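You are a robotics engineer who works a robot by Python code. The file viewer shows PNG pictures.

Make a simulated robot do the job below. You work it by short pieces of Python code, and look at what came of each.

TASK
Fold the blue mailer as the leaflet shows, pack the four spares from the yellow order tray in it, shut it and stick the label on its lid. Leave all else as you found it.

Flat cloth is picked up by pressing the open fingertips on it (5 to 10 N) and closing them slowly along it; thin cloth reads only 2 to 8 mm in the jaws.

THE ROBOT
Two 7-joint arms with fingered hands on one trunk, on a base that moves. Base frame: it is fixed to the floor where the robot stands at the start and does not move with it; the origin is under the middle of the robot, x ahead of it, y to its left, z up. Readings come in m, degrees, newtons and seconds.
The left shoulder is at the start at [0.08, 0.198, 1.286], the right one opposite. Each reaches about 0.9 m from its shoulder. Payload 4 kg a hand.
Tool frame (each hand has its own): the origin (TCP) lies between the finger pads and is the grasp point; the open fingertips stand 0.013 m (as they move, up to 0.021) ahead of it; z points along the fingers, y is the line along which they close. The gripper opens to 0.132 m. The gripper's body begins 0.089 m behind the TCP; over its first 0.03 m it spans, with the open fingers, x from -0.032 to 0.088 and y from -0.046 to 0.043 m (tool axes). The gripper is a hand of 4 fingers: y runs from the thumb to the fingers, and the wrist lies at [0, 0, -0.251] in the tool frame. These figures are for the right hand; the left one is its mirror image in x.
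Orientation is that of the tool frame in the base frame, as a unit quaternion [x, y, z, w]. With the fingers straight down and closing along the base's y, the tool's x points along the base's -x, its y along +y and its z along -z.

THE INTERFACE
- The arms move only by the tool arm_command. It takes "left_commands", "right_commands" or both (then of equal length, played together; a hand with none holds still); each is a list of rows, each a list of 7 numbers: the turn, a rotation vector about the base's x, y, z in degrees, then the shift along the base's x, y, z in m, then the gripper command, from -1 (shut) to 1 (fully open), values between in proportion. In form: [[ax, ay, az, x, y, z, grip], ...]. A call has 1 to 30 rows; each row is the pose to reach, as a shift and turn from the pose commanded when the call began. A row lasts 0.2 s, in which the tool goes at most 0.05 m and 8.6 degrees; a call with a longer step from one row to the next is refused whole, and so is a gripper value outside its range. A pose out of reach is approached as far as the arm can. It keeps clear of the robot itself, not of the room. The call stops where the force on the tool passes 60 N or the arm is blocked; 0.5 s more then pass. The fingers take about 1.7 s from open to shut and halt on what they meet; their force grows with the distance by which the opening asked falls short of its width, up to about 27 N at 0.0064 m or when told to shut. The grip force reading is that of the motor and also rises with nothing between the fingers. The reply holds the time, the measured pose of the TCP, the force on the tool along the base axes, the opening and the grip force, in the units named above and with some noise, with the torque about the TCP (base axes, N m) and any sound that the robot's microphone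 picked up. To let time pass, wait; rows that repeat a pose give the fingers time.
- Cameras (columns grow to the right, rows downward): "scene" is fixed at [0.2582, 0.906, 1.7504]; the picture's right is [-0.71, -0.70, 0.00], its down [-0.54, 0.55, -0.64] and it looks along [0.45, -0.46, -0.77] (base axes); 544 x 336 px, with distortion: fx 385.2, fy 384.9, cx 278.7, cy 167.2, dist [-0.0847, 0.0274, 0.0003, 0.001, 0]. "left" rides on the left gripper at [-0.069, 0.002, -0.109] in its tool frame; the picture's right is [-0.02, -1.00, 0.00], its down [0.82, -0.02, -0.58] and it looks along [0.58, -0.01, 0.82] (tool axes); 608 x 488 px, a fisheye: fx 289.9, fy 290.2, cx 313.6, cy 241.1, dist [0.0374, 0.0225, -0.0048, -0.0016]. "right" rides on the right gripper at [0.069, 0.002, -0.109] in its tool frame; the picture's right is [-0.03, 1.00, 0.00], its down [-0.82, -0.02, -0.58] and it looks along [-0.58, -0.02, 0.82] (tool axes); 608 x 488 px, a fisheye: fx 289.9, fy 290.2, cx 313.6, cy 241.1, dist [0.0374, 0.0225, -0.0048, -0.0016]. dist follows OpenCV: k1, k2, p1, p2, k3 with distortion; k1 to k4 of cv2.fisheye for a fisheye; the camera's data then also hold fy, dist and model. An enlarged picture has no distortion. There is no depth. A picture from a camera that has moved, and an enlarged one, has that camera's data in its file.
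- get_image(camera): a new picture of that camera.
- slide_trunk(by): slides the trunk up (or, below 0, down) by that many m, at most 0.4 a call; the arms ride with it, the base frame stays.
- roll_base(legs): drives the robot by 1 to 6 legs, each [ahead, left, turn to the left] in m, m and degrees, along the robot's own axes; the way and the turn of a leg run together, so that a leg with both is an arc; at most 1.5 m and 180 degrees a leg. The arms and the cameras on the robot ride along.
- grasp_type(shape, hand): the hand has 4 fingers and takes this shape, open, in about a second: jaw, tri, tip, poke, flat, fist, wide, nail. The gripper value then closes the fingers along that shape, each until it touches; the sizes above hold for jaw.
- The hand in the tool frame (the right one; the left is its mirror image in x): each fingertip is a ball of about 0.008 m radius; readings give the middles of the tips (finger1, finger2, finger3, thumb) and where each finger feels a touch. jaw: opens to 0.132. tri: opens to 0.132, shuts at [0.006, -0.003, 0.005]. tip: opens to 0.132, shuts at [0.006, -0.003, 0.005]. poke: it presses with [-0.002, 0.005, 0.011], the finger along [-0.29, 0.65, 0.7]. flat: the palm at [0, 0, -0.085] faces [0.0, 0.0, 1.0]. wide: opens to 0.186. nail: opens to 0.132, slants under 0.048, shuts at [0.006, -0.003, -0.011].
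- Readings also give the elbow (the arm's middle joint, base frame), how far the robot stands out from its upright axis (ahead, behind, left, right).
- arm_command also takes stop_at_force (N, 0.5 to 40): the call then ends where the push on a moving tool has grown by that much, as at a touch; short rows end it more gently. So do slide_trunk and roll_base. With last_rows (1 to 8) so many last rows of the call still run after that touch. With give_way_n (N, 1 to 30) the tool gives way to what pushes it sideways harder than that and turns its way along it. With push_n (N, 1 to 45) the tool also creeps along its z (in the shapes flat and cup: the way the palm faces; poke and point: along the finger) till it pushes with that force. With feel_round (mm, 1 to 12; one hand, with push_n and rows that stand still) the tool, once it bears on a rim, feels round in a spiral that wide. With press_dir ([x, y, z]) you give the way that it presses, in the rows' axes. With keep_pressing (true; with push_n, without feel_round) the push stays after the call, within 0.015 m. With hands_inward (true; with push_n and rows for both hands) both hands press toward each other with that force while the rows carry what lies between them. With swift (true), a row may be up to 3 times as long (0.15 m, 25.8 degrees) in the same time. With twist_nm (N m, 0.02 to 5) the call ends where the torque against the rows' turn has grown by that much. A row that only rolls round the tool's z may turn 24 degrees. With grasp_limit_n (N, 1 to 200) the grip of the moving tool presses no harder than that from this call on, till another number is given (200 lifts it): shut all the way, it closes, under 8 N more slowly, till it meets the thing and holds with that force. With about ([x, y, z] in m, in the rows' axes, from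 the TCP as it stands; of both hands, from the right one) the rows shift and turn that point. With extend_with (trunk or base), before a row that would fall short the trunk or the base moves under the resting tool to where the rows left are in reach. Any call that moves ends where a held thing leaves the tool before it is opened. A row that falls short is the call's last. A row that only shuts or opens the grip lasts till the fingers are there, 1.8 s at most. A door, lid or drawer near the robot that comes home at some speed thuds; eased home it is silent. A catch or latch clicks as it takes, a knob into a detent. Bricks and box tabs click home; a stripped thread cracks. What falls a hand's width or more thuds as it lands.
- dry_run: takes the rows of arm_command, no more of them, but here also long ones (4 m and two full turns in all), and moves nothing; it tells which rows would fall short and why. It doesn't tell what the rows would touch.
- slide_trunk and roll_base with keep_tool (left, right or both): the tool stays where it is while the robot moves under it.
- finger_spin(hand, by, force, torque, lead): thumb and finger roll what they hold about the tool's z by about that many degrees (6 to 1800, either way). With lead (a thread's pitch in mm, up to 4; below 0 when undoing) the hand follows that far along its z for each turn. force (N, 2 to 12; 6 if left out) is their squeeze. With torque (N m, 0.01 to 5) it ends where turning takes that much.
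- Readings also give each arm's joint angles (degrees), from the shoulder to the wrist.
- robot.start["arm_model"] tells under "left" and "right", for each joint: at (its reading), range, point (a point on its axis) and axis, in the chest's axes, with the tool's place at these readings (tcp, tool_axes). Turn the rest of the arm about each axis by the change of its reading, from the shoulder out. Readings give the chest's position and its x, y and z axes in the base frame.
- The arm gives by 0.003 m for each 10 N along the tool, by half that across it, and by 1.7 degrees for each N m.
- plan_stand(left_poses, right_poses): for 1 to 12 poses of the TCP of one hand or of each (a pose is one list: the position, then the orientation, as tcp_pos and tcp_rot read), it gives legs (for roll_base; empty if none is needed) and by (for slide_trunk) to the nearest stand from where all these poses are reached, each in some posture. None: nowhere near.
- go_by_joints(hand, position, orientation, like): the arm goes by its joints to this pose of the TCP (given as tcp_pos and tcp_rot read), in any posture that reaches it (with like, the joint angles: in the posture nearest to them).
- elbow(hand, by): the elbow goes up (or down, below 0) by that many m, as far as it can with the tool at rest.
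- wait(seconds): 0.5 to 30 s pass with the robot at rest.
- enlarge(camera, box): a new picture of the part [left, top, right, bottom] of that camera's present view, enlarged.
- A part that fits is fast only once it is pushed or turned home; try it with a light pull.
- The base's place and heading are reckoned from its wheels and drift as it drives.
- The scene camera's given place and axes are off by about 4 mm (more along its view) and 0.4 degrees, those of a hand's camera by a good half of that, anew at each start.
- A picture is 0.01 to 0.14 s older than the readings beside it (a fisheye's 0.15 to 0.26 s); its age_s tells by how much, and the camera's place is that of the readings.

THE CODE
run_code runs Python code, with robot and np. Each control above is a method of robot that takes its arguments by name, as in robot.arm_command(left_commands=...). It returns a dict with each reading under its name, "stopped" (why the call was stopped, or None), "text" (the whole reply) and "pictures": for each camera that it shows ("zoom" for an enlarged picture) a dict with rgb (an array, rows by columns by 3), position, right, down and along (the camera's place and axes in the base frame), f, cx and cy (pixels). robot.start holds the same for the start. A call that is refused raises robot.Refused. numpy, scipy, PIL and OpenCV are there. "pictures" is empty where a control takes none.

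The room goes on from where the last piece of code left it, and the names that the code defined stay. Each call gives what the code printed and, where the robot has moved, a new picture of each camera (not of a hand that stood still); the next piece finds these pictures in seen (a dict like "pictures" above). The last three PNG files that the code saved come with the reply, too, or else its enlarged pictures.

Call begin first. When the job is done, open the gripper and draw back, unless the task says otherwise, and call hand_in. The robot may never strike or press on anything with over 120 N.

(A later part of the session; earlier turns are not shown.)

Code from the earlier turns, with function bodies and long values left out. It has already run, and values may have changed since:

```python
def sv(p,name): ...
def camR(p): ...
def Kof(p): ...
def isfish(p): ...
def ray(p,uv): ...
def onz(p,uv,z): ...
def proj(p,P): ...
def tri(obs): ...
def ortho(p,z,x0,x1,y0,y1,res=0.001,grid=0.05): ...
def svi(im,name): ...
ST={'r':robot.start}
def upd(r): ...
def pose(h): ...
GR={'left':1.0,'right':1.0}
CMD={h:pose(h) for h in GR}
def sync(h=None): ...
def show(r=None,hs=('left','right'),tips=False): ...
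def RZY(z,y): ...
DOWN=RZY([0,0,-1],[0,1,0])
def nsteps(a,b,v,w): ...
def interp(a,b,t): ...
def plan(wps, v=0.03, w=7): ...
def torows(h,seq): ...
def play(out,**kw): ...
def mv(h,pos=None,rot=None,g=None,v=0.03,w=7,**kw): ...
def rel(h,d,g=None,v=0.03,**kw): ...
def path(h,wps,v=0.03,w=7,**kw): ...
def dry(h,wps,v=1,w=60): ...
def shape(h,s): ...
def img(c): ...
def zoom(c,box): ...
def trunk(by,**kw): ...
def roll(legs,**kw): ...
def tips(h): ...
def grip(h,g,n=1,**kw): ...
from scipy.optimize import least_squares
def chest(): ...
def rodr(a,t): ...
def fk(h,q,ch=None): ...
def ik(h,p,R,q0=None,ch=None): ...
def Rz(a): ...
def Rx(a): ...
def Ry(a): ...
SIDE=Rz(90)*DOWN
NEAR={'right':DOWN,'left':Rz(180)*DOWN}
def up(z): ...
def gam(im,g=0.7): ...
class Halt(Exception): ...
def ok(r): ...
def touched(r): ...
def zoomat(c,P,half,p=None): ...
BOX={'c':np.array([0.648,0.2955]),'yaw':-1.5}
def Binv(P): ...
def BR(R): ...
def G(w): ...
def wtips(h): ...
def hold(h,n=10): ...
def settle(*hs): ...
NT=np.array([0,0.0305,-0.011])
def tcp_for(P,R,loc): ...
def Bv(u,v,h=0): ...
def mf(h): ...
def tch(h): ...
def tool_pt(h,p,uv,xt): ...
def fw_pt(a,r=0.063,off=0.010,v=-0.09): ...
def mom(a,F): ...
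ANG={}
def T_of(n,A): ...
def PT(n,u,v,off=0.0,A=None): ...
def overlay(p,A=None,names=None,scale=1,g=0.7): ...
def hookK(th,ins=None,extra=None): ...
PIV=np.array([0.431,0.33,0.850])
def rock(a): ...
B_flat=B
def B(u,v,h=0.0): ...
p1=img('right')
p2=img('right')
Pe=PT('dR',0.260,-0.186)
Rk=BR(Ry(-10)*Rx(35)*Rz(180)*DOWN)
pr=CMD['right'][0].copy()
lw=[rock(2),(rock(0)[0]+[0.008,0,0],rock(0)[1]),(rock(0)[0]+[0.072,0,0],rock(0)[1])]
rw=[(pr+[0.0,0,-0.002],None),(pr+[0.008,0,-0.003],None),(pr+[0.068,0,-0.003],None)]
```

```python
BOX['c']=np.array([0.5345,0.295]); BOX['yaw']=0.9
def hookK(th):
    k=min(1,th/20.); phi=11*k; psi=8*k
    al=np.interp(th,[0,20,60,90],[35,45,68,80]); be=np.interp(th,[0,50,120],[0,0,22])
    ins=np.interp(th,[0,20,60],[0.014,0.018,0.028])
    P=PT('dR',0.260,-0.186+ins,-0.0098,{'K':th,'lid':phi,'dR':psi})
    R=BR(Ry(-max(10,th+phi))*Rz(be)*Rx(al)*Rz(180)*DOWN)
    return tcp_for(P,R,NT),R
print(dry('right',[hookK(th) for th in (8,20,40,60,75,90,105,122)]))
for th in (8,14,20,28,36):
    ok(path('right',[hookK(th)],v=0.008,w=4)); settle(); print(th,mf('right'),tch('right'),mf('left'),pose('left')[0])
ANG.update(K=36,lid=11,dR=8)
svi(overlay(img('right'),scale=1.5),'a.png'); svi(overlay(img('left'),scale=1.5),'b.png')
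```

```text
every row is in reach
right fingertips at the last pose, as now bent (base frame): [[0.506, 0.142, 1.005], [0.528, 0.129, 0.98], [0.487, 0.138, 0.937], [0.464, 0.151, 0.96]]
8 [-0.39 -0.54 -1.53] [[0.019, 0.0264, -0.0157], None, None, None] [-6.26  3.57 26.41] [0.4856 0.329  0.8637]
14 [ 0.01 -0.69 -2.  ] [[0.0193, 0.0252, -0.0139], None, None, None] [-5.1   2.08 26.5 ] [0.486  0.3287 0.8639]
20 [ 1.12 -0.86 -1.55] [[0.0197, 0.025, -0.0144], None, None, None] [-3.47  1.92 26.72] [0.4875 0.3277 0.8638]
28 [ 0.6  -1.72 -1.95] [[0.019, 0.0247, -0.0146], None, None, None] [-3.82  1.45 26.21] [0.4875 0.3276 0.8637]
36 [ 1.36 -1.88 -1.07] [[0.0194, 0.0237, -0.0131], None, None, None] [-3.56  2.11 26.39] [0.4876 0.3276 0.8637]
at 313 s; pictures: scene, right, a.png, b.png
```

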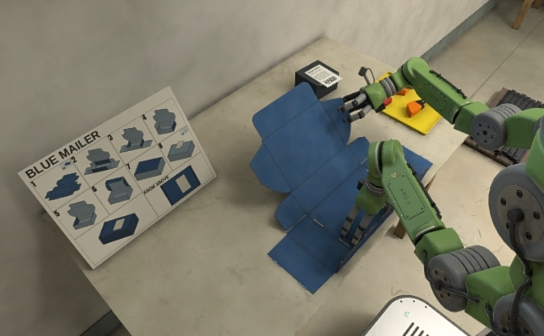

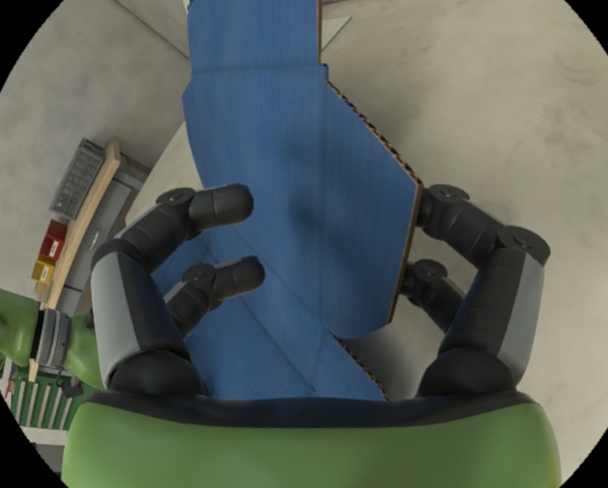

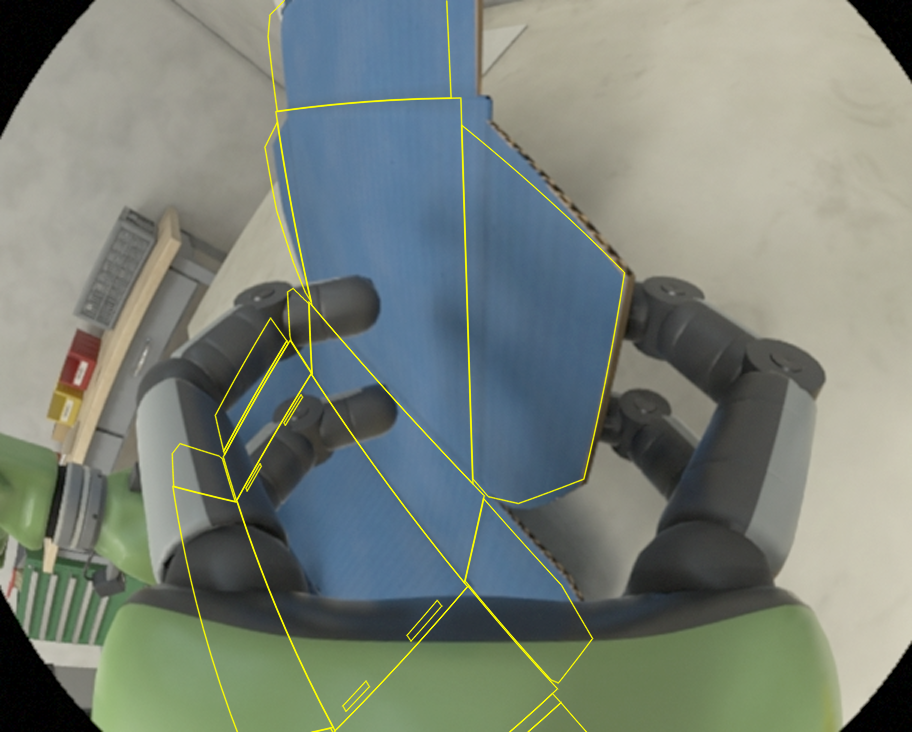

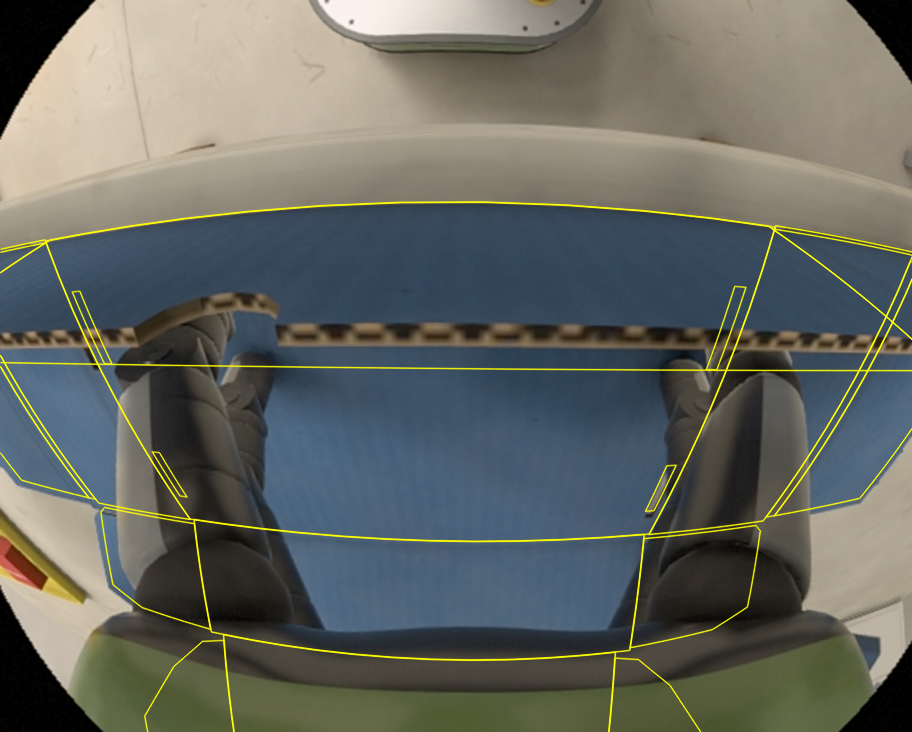

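```python
for th in (44,52,60,70,80):
    ok(path('right',[hookK(th)],v=0.008,w=4)); settle(); print(th,mf('right'),tch('right'),mf('left'),pose('left')[0])
ANG.update(K=78,lid=10,dR=15)
svi(overlay(img('right'),scale=1.5),'a.png')
```

```text
44 [ 1.67 -2.09 -1.36] [[0.0193, 0.0242, -0.0126], [-0.0181, 0.0232, -0.0118], None, None] [-3.44  2.27 25.9 ] [0.4877 0.3277 0.8638]
52 [ 2.01 -1.64 -0.39] [[0.0185, 0.0245, -0.0117], [-0.0183, 0.0224, -0.0128], None, None] [-3.15  1.57 25.62] [0.4878 0.3276 0.8637]
60 [ 1.15 -1.59 -0.64] [[0.0196, 0.0237, -0.0113], [-0.0179, 0.023, -0.0124], None, None] [-2.99  1.65 25.54] [0.4877 0.3273 0.8639]
70 [ 1.24 -1.46 -0.7 ] [[0.0192, 0.024, -0.0111], None, None, None] [-2.31  1.3  25.31] [0.4878 0.3273 0.8638]
80 [ 1.41 -0.49 -0.31] [[0.0191, 0.0243, -0.0119], None, None, None] [-1.87  1.26 25.17] [0.4878 0.3273 0.8638]
at 322 s; pictures: scene, right, a.png
```

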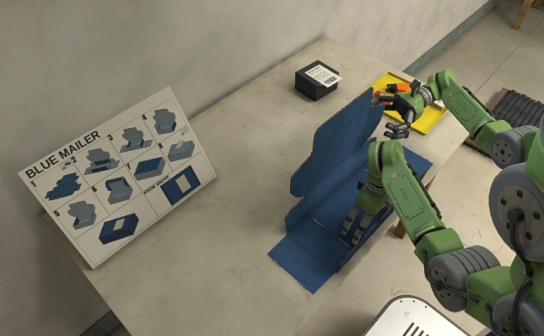

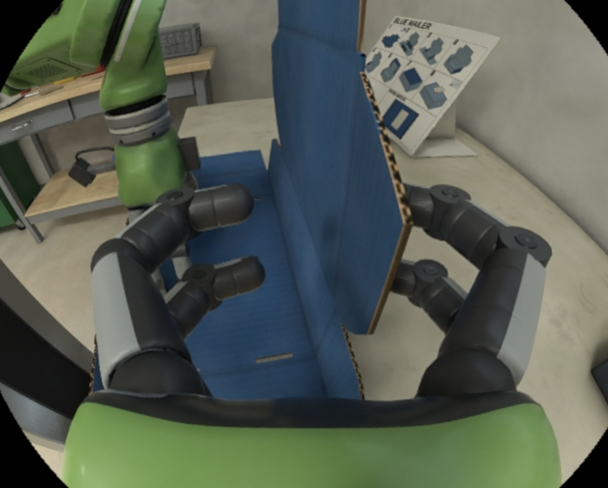

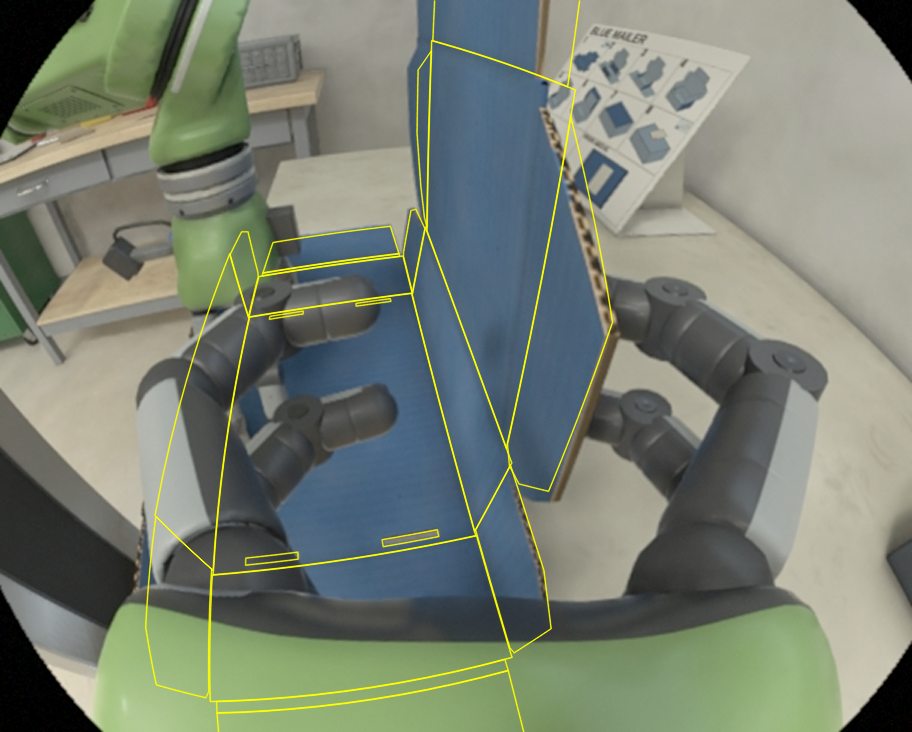

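```python
ok(path('right',[hookK(th) for th in (70,60,50,42,36)],v=0.01,w=5)); settle(); print(mf('right'),tch('right'))
sync('left'); ok(rel('left',[0.012,0,0.012],v=0.004)); ok(rel('left',[0.01,0,0.10],v=0.02)); settle('left')
w=[(B(0,0.20,0.13),BR(Rz(-30)*NEAR['left'])),(B(0,0.260,0.10),BR(SIDE),G(0.120)),(B(0,0.260,0.03),BR(SIDE))]
print(dry('left',w,v=0.05,w=15))
ok(path('left',w[:2])); settle('left'); print(ST['r']['left_joint angles'])
ANG.update(K=52,lid=0,dR=0,F=90)
svi(overlay(img('right'),scale=1.5),'a.png'); svi(overlay(img('left'),scale=1.5),'b.png')
```

```text
[ 0.35 -0.16 -0.42] None
!! deviates left [-0.0023  0.0033 -0.0128] 0.38005660655567486
every row is in reach
left fingertips at the last pose, as now bent (base frame): [[0.456, 0.572, 0.877], [0.457, 0.536, 0.876], [0.605, 0.539, 0.876], [0.604, 0.575, 0.876]]
[10.0, -28.9, 60.8, 80.1, 59.2, -146.7, -130.2]
at 334 s; pictures: scene, right, left, a.png, b.png
```

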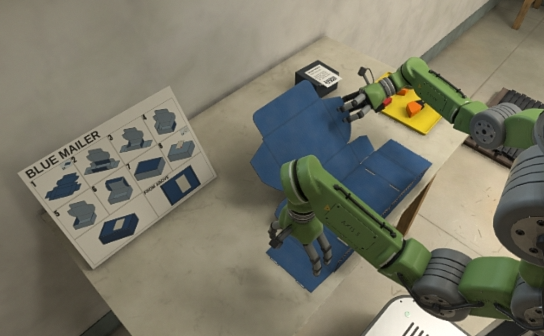

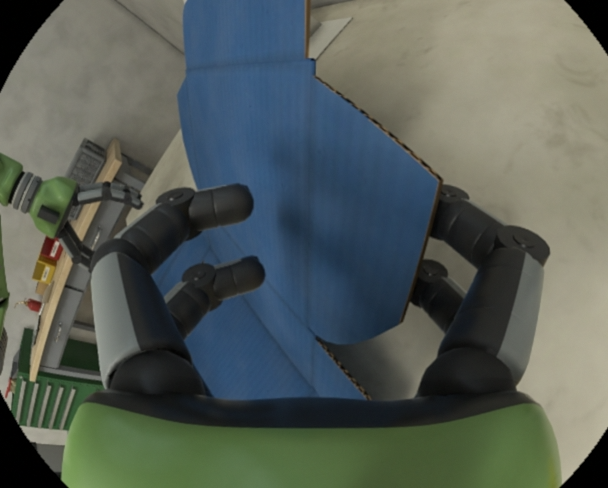

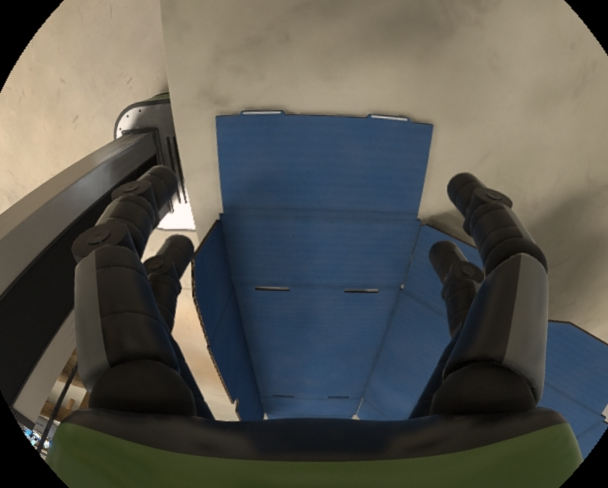

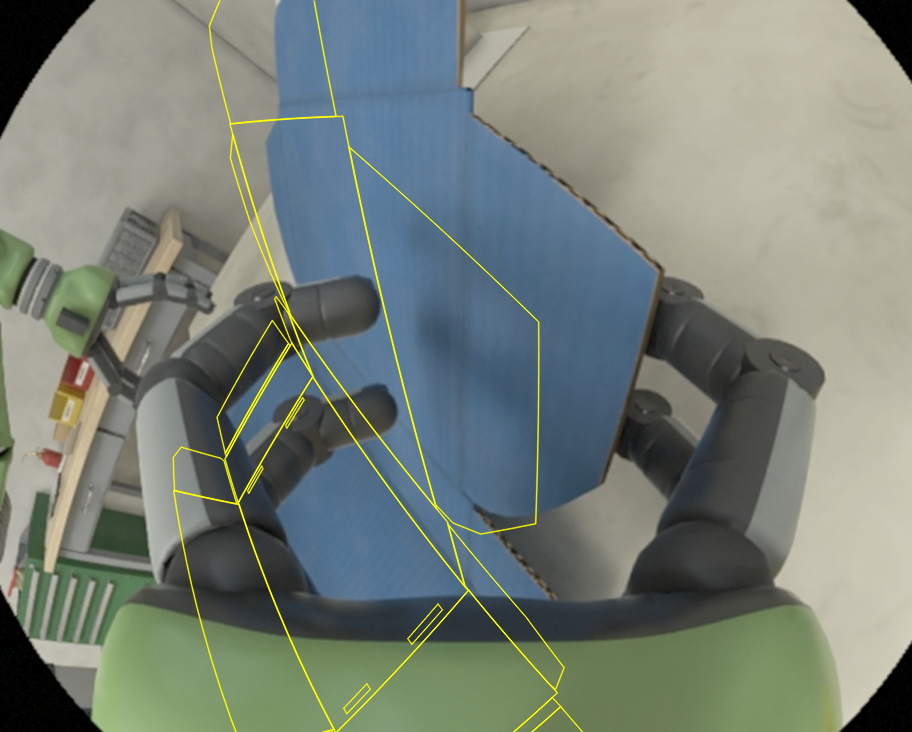

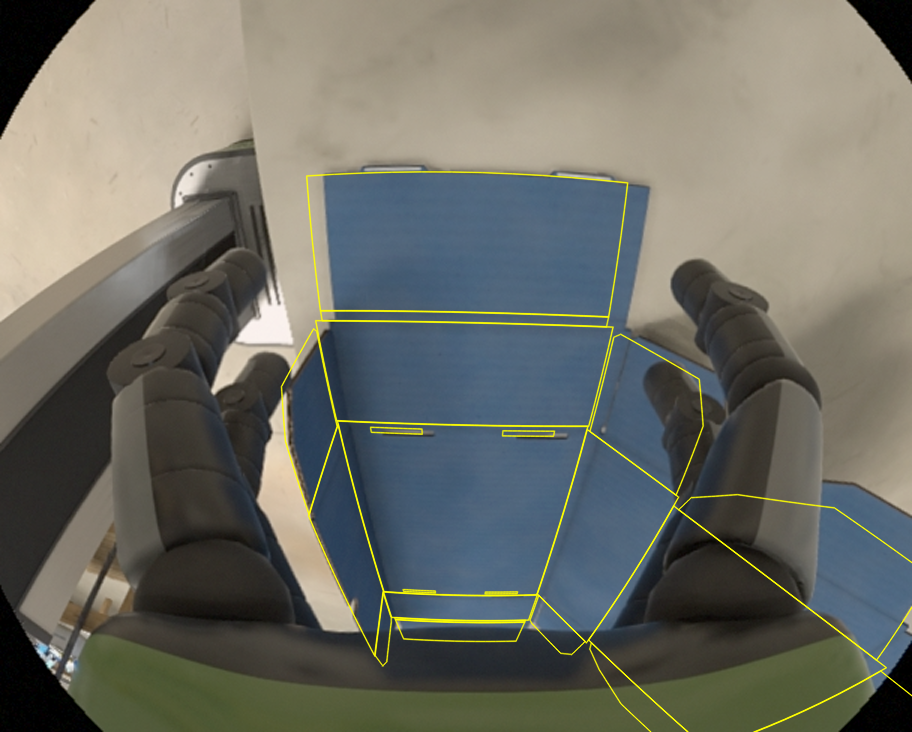

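```python
def fit(obs,free=(),pos=True,apply=True):
    # obs: (picture, pixel, scale, panel, u, v)
    b0=(BOX['c'].copy(),BOX['yaw']); a0=dict(ANG)
    def setx(x):
        if pos: BOX['c']=np.array(x[:2])/1000; BOX['yaw']=x[2]
        for k,n in enumerate(free): ANG[n]=x[3+k]
    def f(x):
        setx(x); return np.concatenate([proj(p,PT(n,u,v,0.001))[0]-((np.array(px)+0.5)/s-0.5) for p,px,s,n,u,v in obs])
    x0=np.r_[BOX['c']*1000,BOX['yaw'],[ANG.get(n,0) for n in free]]
    s=least_squares(f,x0,diff_step=None,loss='soft_l1',f_scale=2); r=f(s.x)
    print('box',BOX['c'],round(BOX['yaw'],2),{n:round(float(ANG[n]),1) for n in free},'res',np.hypot(r[::2],r[1::2]).round(1))
    if not apply: BOX['c'],BOX['yaw']=b0; ANG.clear(); ANG.update(a0)
def release(h,up=0.02):
    sync(h); f=mf(h)[2]
    r=upd(robot.arm_command(**{h+'_commands':[[0,0,0,0,0,up*k/5+0.0,GR[h]] for k in range(1,6)]})); settle(h); return r
pl=img('left'); pr_=img('right')
fit([(pl,(324,176),1.5,'iL',-0.078,0.2905),(pl,(649,187),1.5,'iL',0.078,0.2905),(pl,(407,433),1.5,'floor',-0.0445,0.124),(pl,(540,436),1.5,'floor',0.0445,0.124),
     (pl,(425,593),1.5,'floor',-0.0445,-0.124),(pl,(507,595),1.5,'floor',0.0445,-0.124),(pl,(289,392),1.5,'eFL',-0.143,0.207),(pl,(309,516),1.5,'F',-0.16,0.128),
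     (pr_,(472,90),1.5,'lid',0.325,-0.119),(pr_,(660,272),1.5,'dR',0.295,-0.186),(pr_,(603,484),1.5,'dR',0.235,-0.186),(pr_,(470,500),1.5,'K',0.161,-0.128),(pl,(823,482),1.5,'dL',0.235,0.186),(pl,(858,484),1.5,'dL',0.295,0.186)][:12],free=['F','K','lid','dR'])
svi(overlay(pr_,scale=1.5),'a.png'); svi(overlay(pl,scale=1.5),'b.png')
```

```text
box [0.541  0.2938] 0.19 {'F': 83.8, 'K': 43.7, 'lid': 0.4, 'dR': 2.6} res [0.9 2.5 0.5 0.3 1.2 1.3 3.7 0.7 0.5 1.9 1.4 5.7]
at 334 s; pictures: a.png, b.png
```

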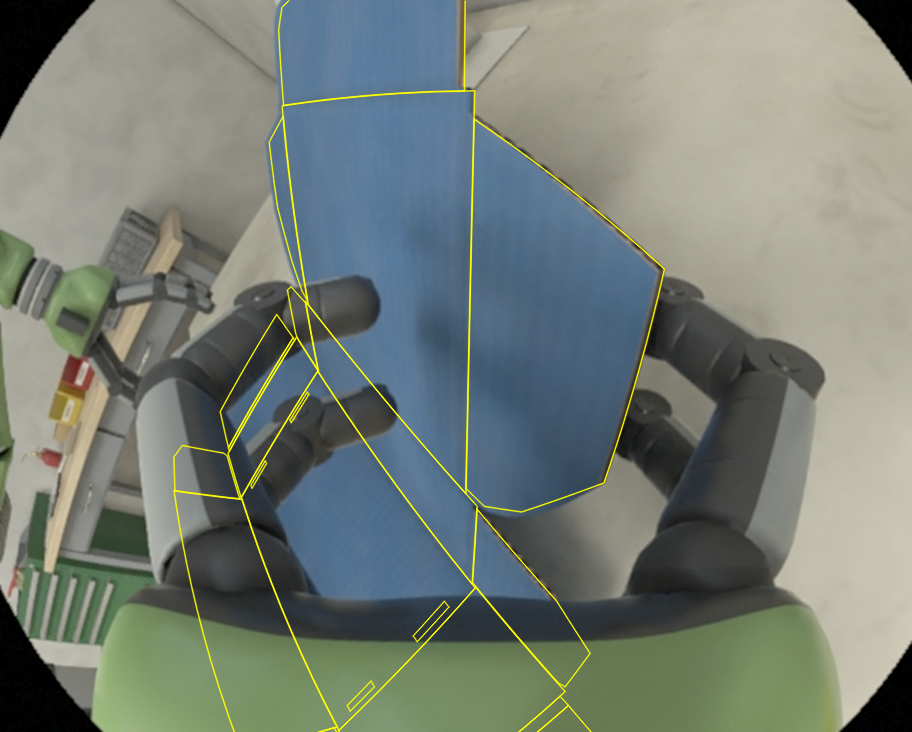

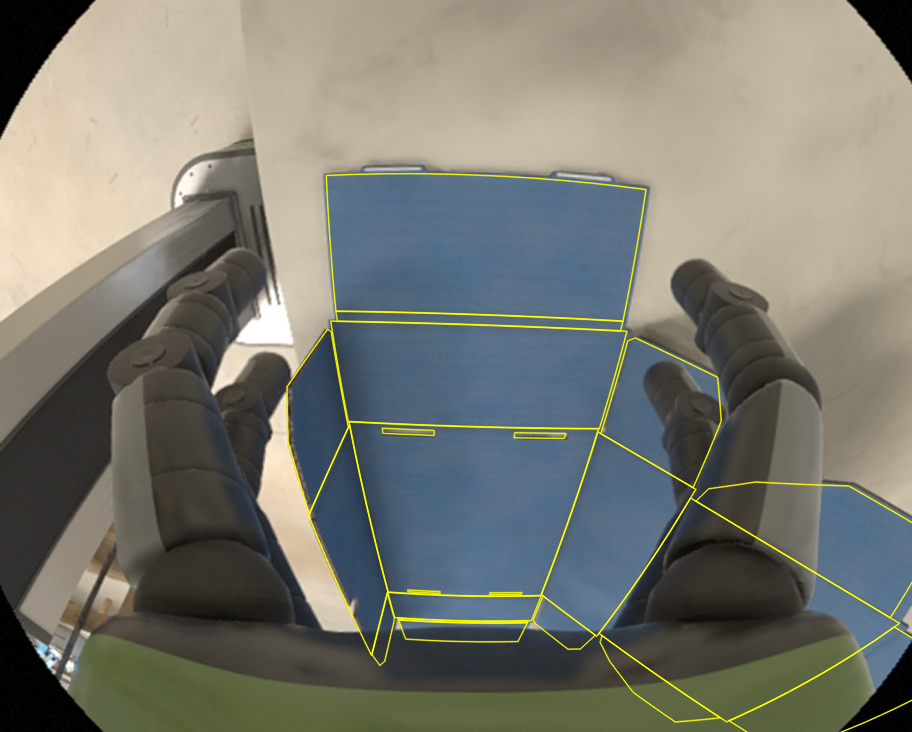

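```python
ok(mv('left',B(0,0.260,0.028),BR(SIDE)))
touched(rel('left',[0,0,-0.025],v=0.002,stop_at_force=3)); hold('left',22); show(hs=['left'])
def hookK2(th):
    phi=10; psi=6
    al=np.interp(th,[36,60,90,120],[54,68,85,103]); be=np.interp(th,[0,50,120],[0,0,20])
    ins=np.interp(th,[36,60],[0.022,0.030]); w=np.interp(th,[50,90],[0.045,0.024])
    P=PT('dR',0.260,-0.186+ins,-0.0098,{'K':th,'lid':phi,'dR':psi})
    R=BR(Ry(-(th+phi))*Rz(be)*Rx(al)*Rz(180)*DOWN)
    return tcp_for(P,R,[0,w/2+0.008,-0.011]),R,G(w)
settle('right')
print(dry('right',[hookK2(th) for th in (40,60,75,90,105,120,131)]))
for th in (40,50,60,70,80,90,100,110):
    ok(path('right',[hookK2(th)],v=0.01,w=5))
settle(); print(mf('right'),tch('right'),mf('left'),pose('left')[0])
ANG.update(K=110,lid=10,dR=6)
svi(overlay(img('right'),scale=1.5),'a.png'); svi(overlay(img('left'),scale=1.5),'b.png')
```

```text
t 339.4 stopped: None
  left [0.5409 0.5539 0.8644] z [ 0.01  0.   -1.  ] y [-1.   -0.01 -0.01] F [-3.6, 1.2, 22.5] w 0.1201 gf 0.0
  > left_mean force: [-2.35, 1.02, 18.77]
  > left_still pressing with: 22
  > left_touch: [[-0.0186, 0.075, 0.011], [0.0178, 0.0752, 0.0122], [0.0179, -0.0716, 0.0134], -]
  > right_mean force: [0.38, 0.13, -0.05]
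  > left joints allow a turn about the tool's z of: [30.0, -330.0]
  > stops so far: 1
every row is in reach
right fingertips at the last pose, as now bent (base frame): [[0.496, 0.146, 0.993], [0.523, 0.133, 0.973], [0.482, 0.12, 0.93], [0.455, 0.132, 0.95]]
[ 1.42 -0.02  0.39] [[0.0194, 0.0128, -0.0106], None, None, None] [-0.29  0.56 21.96] [0.5438 0.5538 0.8638]
at 351 s; pictures: scene, right, left, a.png, b.png
```

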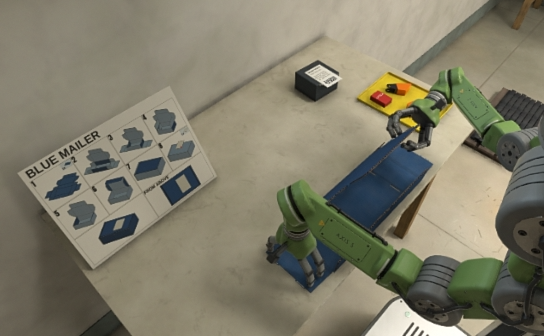

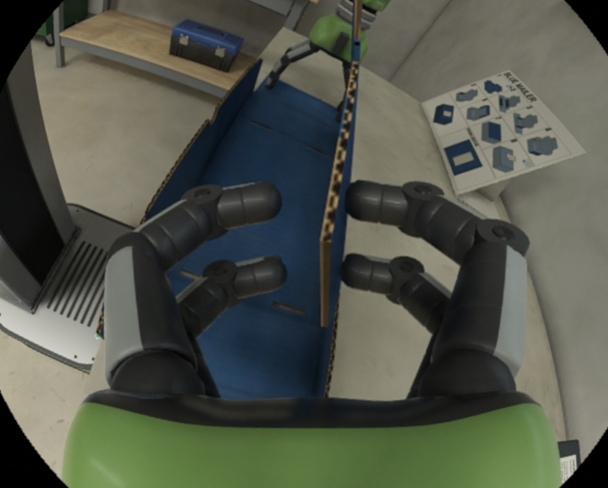

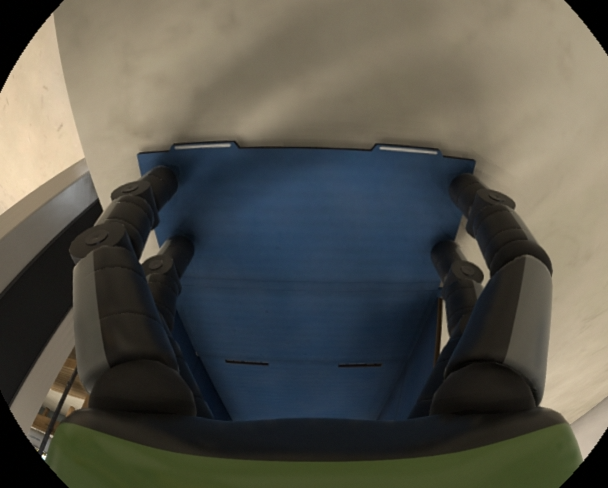

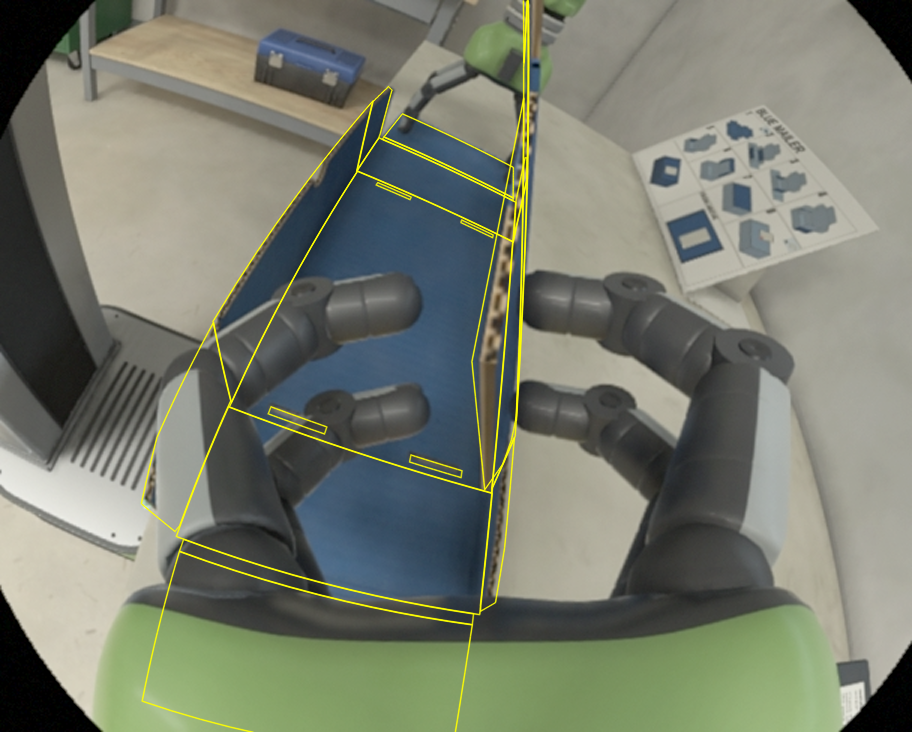

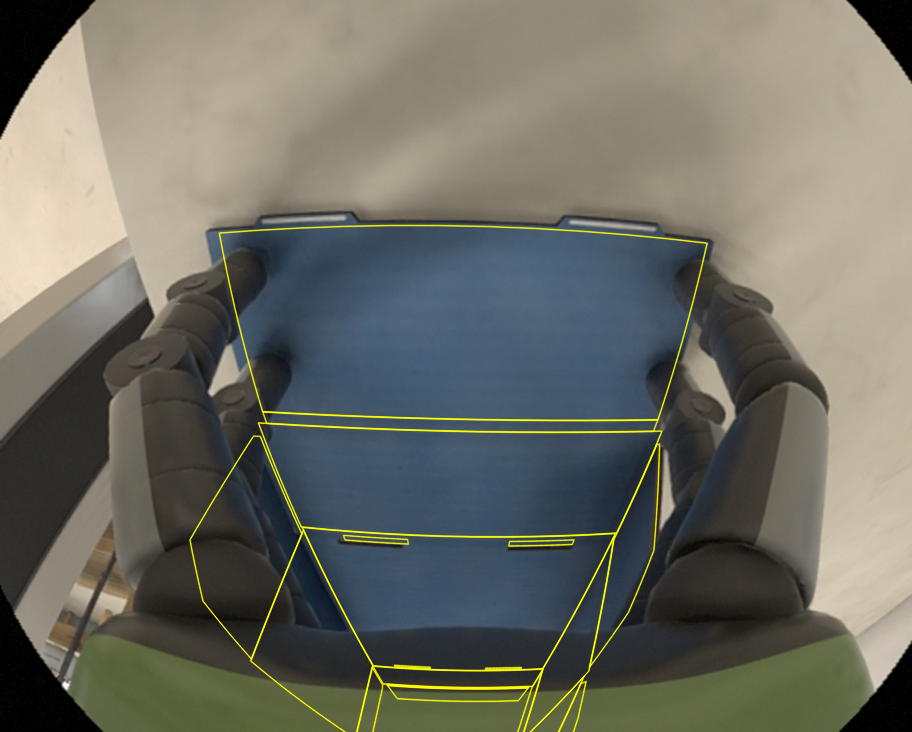

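```python
for th in (118,125,132):
    ok(path('right',[hookK2(th)],v=0.008,w=4)); settle(); print(th,mf('right'),tch('right'),mf('left'))
ANG.update(K=132,lid=10,dR=4)
svi(overlay(img('right'),scale=1.5),'a.png')
upd(robot.wait(seconds=3))
for th in (120,110,100,92):
    ok(path('right',[hookK2(th)],v=0.008,w=4)); print(th,mf('right'),tch('right'))
ok(path('right',[hookK2(84)],v=0.008,w=4)); print(mf('right'),tch('right'))
ANG.update(K=95,lid=0,dR=0)
svi(overlay(img('right'),scale=1.5),'b.png')
```

```text
118 [ 0.66 -0.16  0.52] [[0.0205, 0.0135, -0.0073], None, None, None] [ 0.91  0.05 22.71]
125 [0.69 0.2  0.81] [[0.0213, 0.014, -0.0059], None, None, None] [ 0.53  0.   21.94]
132 [ 0.43 -0.66  1.59] [[0.0208, 0.014, -0.005], None, None, None] [ 2.14  1.35 22.14]
120 [0.  0.  0.5] [[0.0192, 0.0131, -0.0088], None, None, None]
110 [ 0.5 -0.6 -0.6] None
100 [-0.1  0.5  0.4] None
92 [-0.1  0.3 -0.6] None
[ 0.1 -0.3 -0.2] None
at 365 s; pictures: scene, right, a.png, b.png
```

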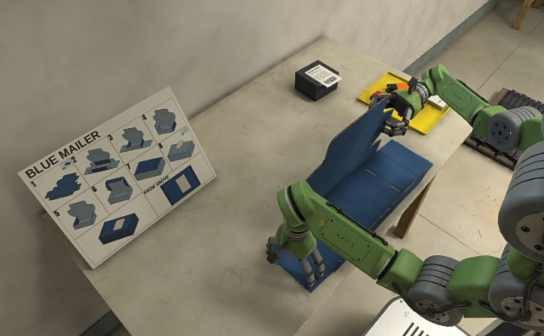

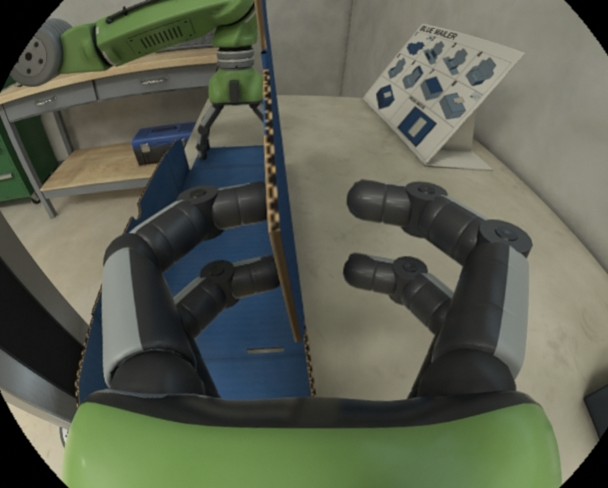

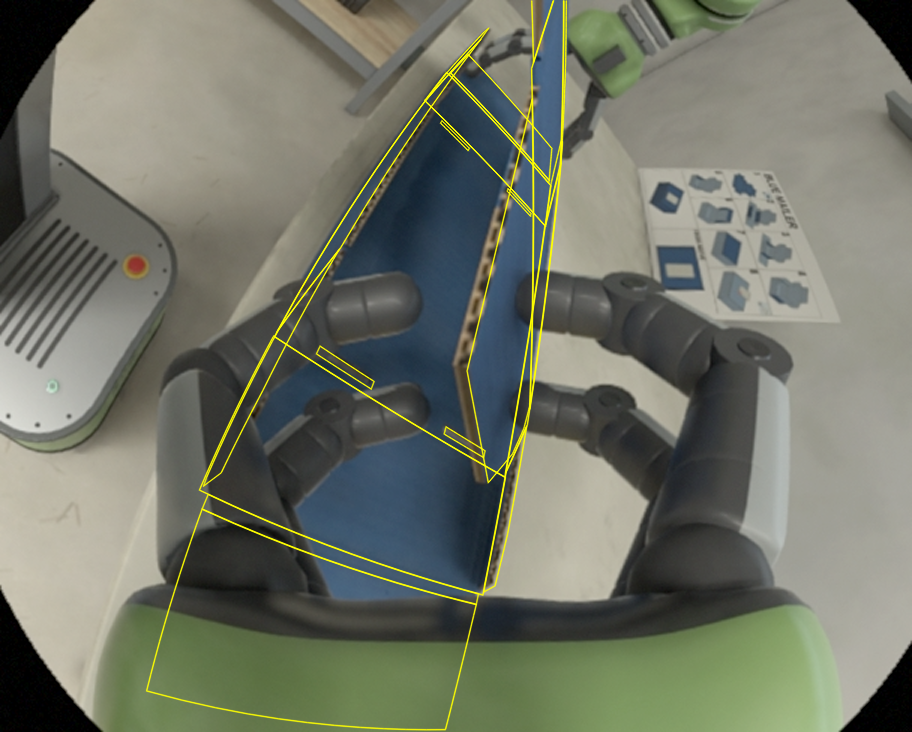

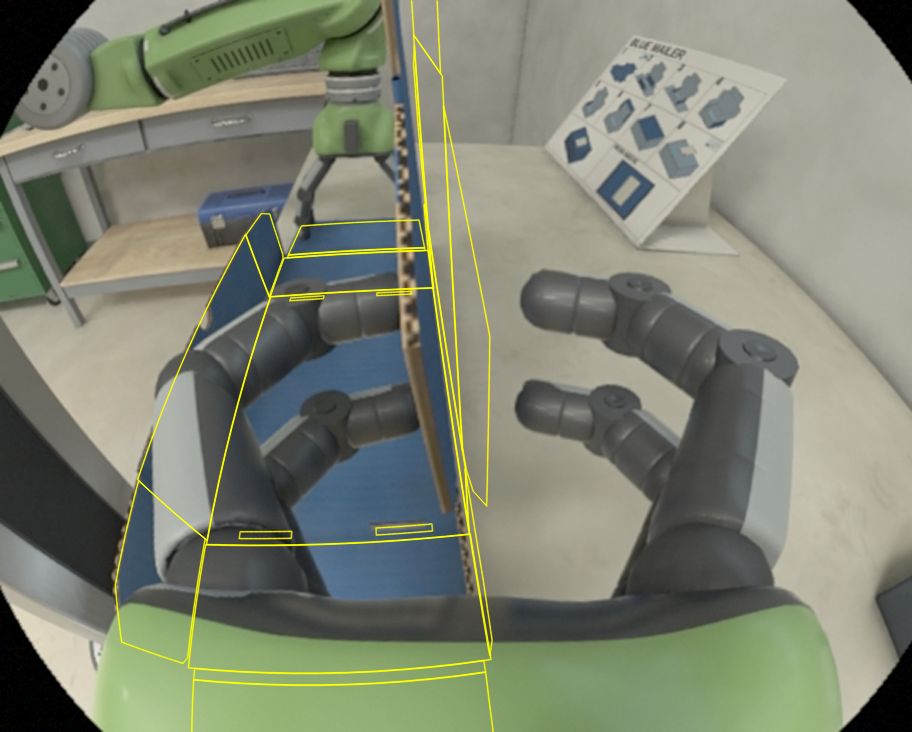

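```python
p,R,g=hookK2(90)
ok(mv('right',p,R,G(0.046),v=0.008,w=4)); grip('right',G(0.046),2)
ok(rel('right',[0,-0.06,0.005],v=0.015))
ims=[]
for dt in (0.5,15,30,30):
    upd(robot.wait(seconds=dt)); p=img('right'); ANG.update(K=90,lid=0,dR=0); ims.append(overlay(p,names=['K','lid','dR','F','eFR','eKR','floor'])[:400,100:500])
svi(np.vstack([np.hstack(ims[:2]),np.hstack(ims[2:])]),'a.png'); svi(overlay(p,scale=2),'b.png')
```

```text
at 443 s; pictures: scene, right, a.png, b.png
```

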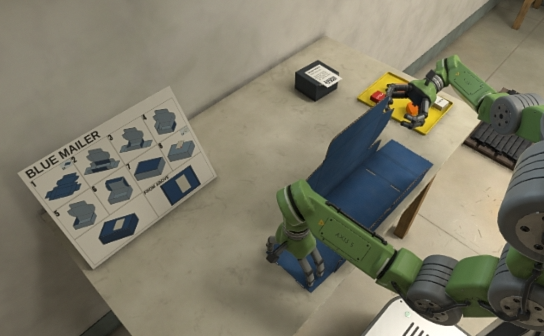

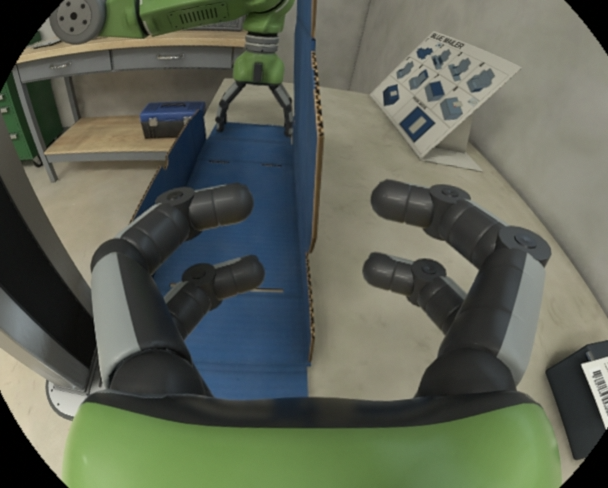

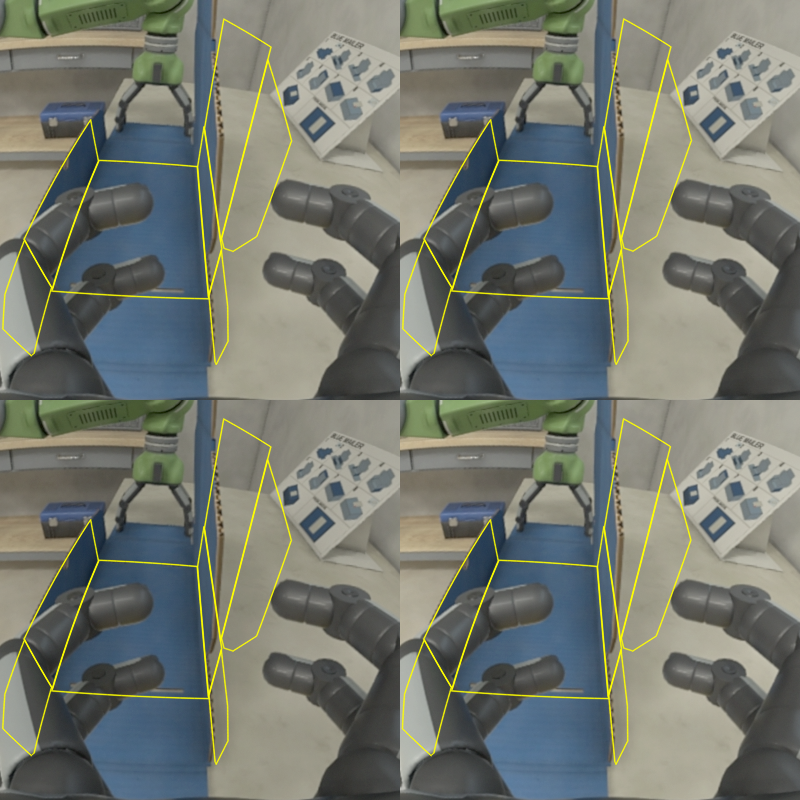

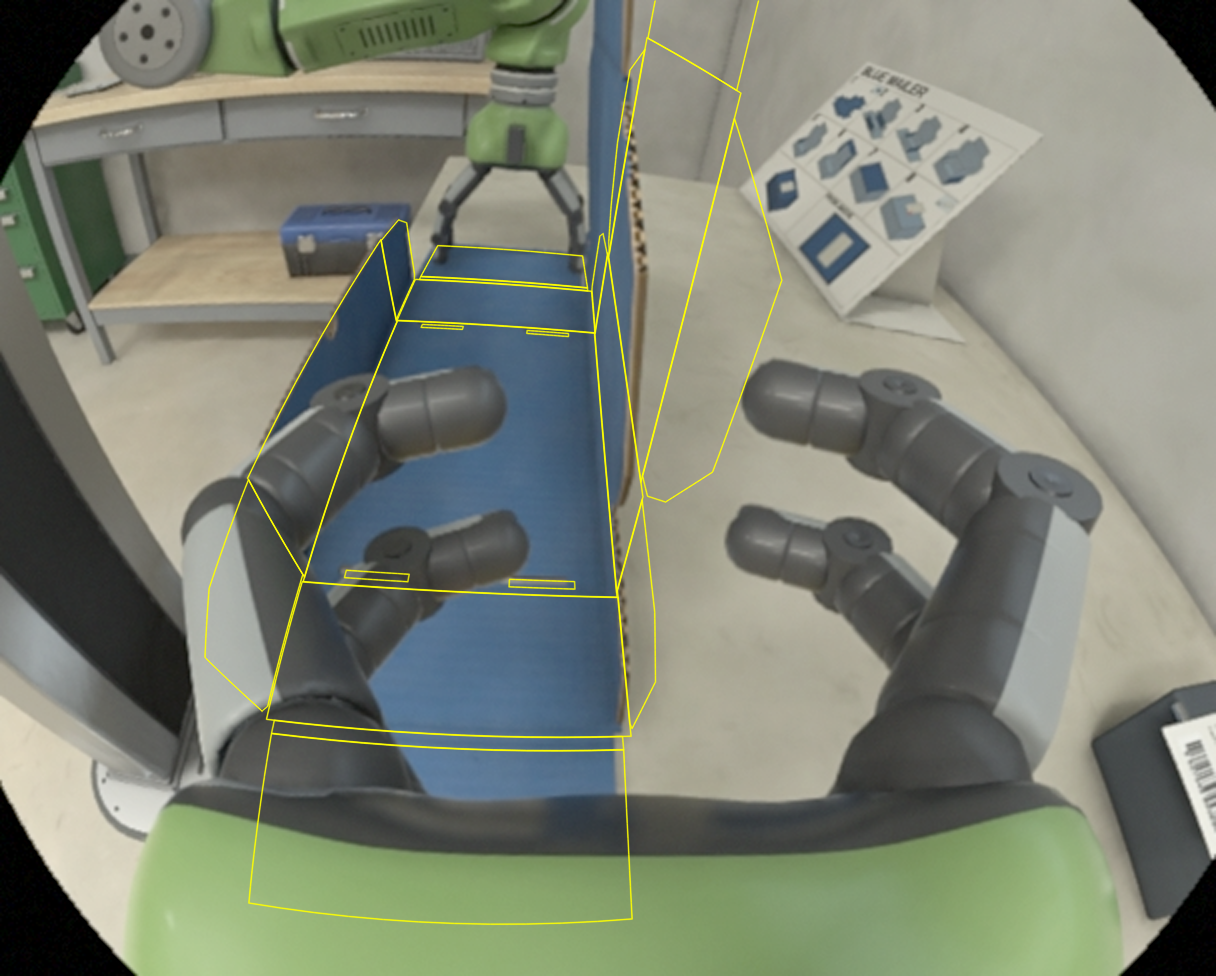

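```python
p=img('right')
ok(rel('right',[-0.07,-0.03,0.03],v=0.02)); settle('right'); p2=img('right')
ANG.update(K=97,lid=4,dR=3)
svi(overlay(p,scale=2),'a.png'); svi(overlay(p2,scale=2),'b.png')
```

```text
!! deviates right [ 0.0265  0.0114 -0.012 ] 0.4846600951350229
t 444.4 stopped: None
  left [0.5447 0.5528 0.8663] z [ 0. -0. -1.] y [-1.   -0.01 -0.  ] F [2.6, -1.0, 22.3] w 0.121 gf 0.0
  right [0.5528 0.071  1.0432] z [ 0.12  0.98 -0.18] y [ 0.98 -0.09  0.2 ] F [-1.3, -0.9, 1.2] w 0.047 gf 0.0
  > left_still pressing with: 22
  > left_touch: [[-0.0185, 0.0729, 0.0128], [0.0181, 0.0744, 0.0132], [0.0176, -0.073, 0.0119], [-0.0179, -0.068, 0.0125]]
  > right hand out of reach, approached as far as the arm can: row 4 (row 4: joint 4, 6 at its end (1 is at the shoulder); short by 0.015 m and 0.0 degrees)
  > right joints allow a turn about the tool's z of: [130.0, -210.0]
  > stops so far: 1
Traceback (most recent call last):
  File "code48", line 2, in <module>
    ok(rel('right',[-0.07,-0.03,0.03],v=0.02)); settle('right'); p2=img('right')
    ~~^^^^^^^^^^^^^^^^^^^^^^^^^^^^^^^^^^^^^^^^
  File "code17", line 4, in ok
    show(r); raise Halt()
             ^^^^^^^^^^^^
Halt
at 444 s; pictures: scene, right
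```

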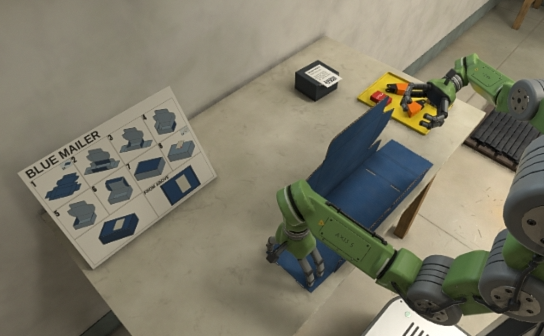

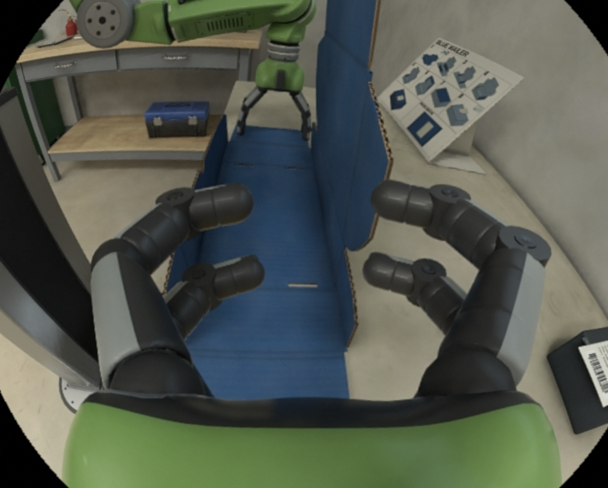

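```python
settle('right'); p2=img('right')
ANG.update(K=97,lid=4,dR=3)
svi(overlay(p,scale=2),'a.png'); svi(overlay(p2,scale=2),'b.png'); print(ST['r']['right_joint angles'])
```

```text
[40.9, -9.4, 73.7, 9.9, 143.6, -165.0, 39.3]
at 445 s; pictures: scene, a.png, b.png
```

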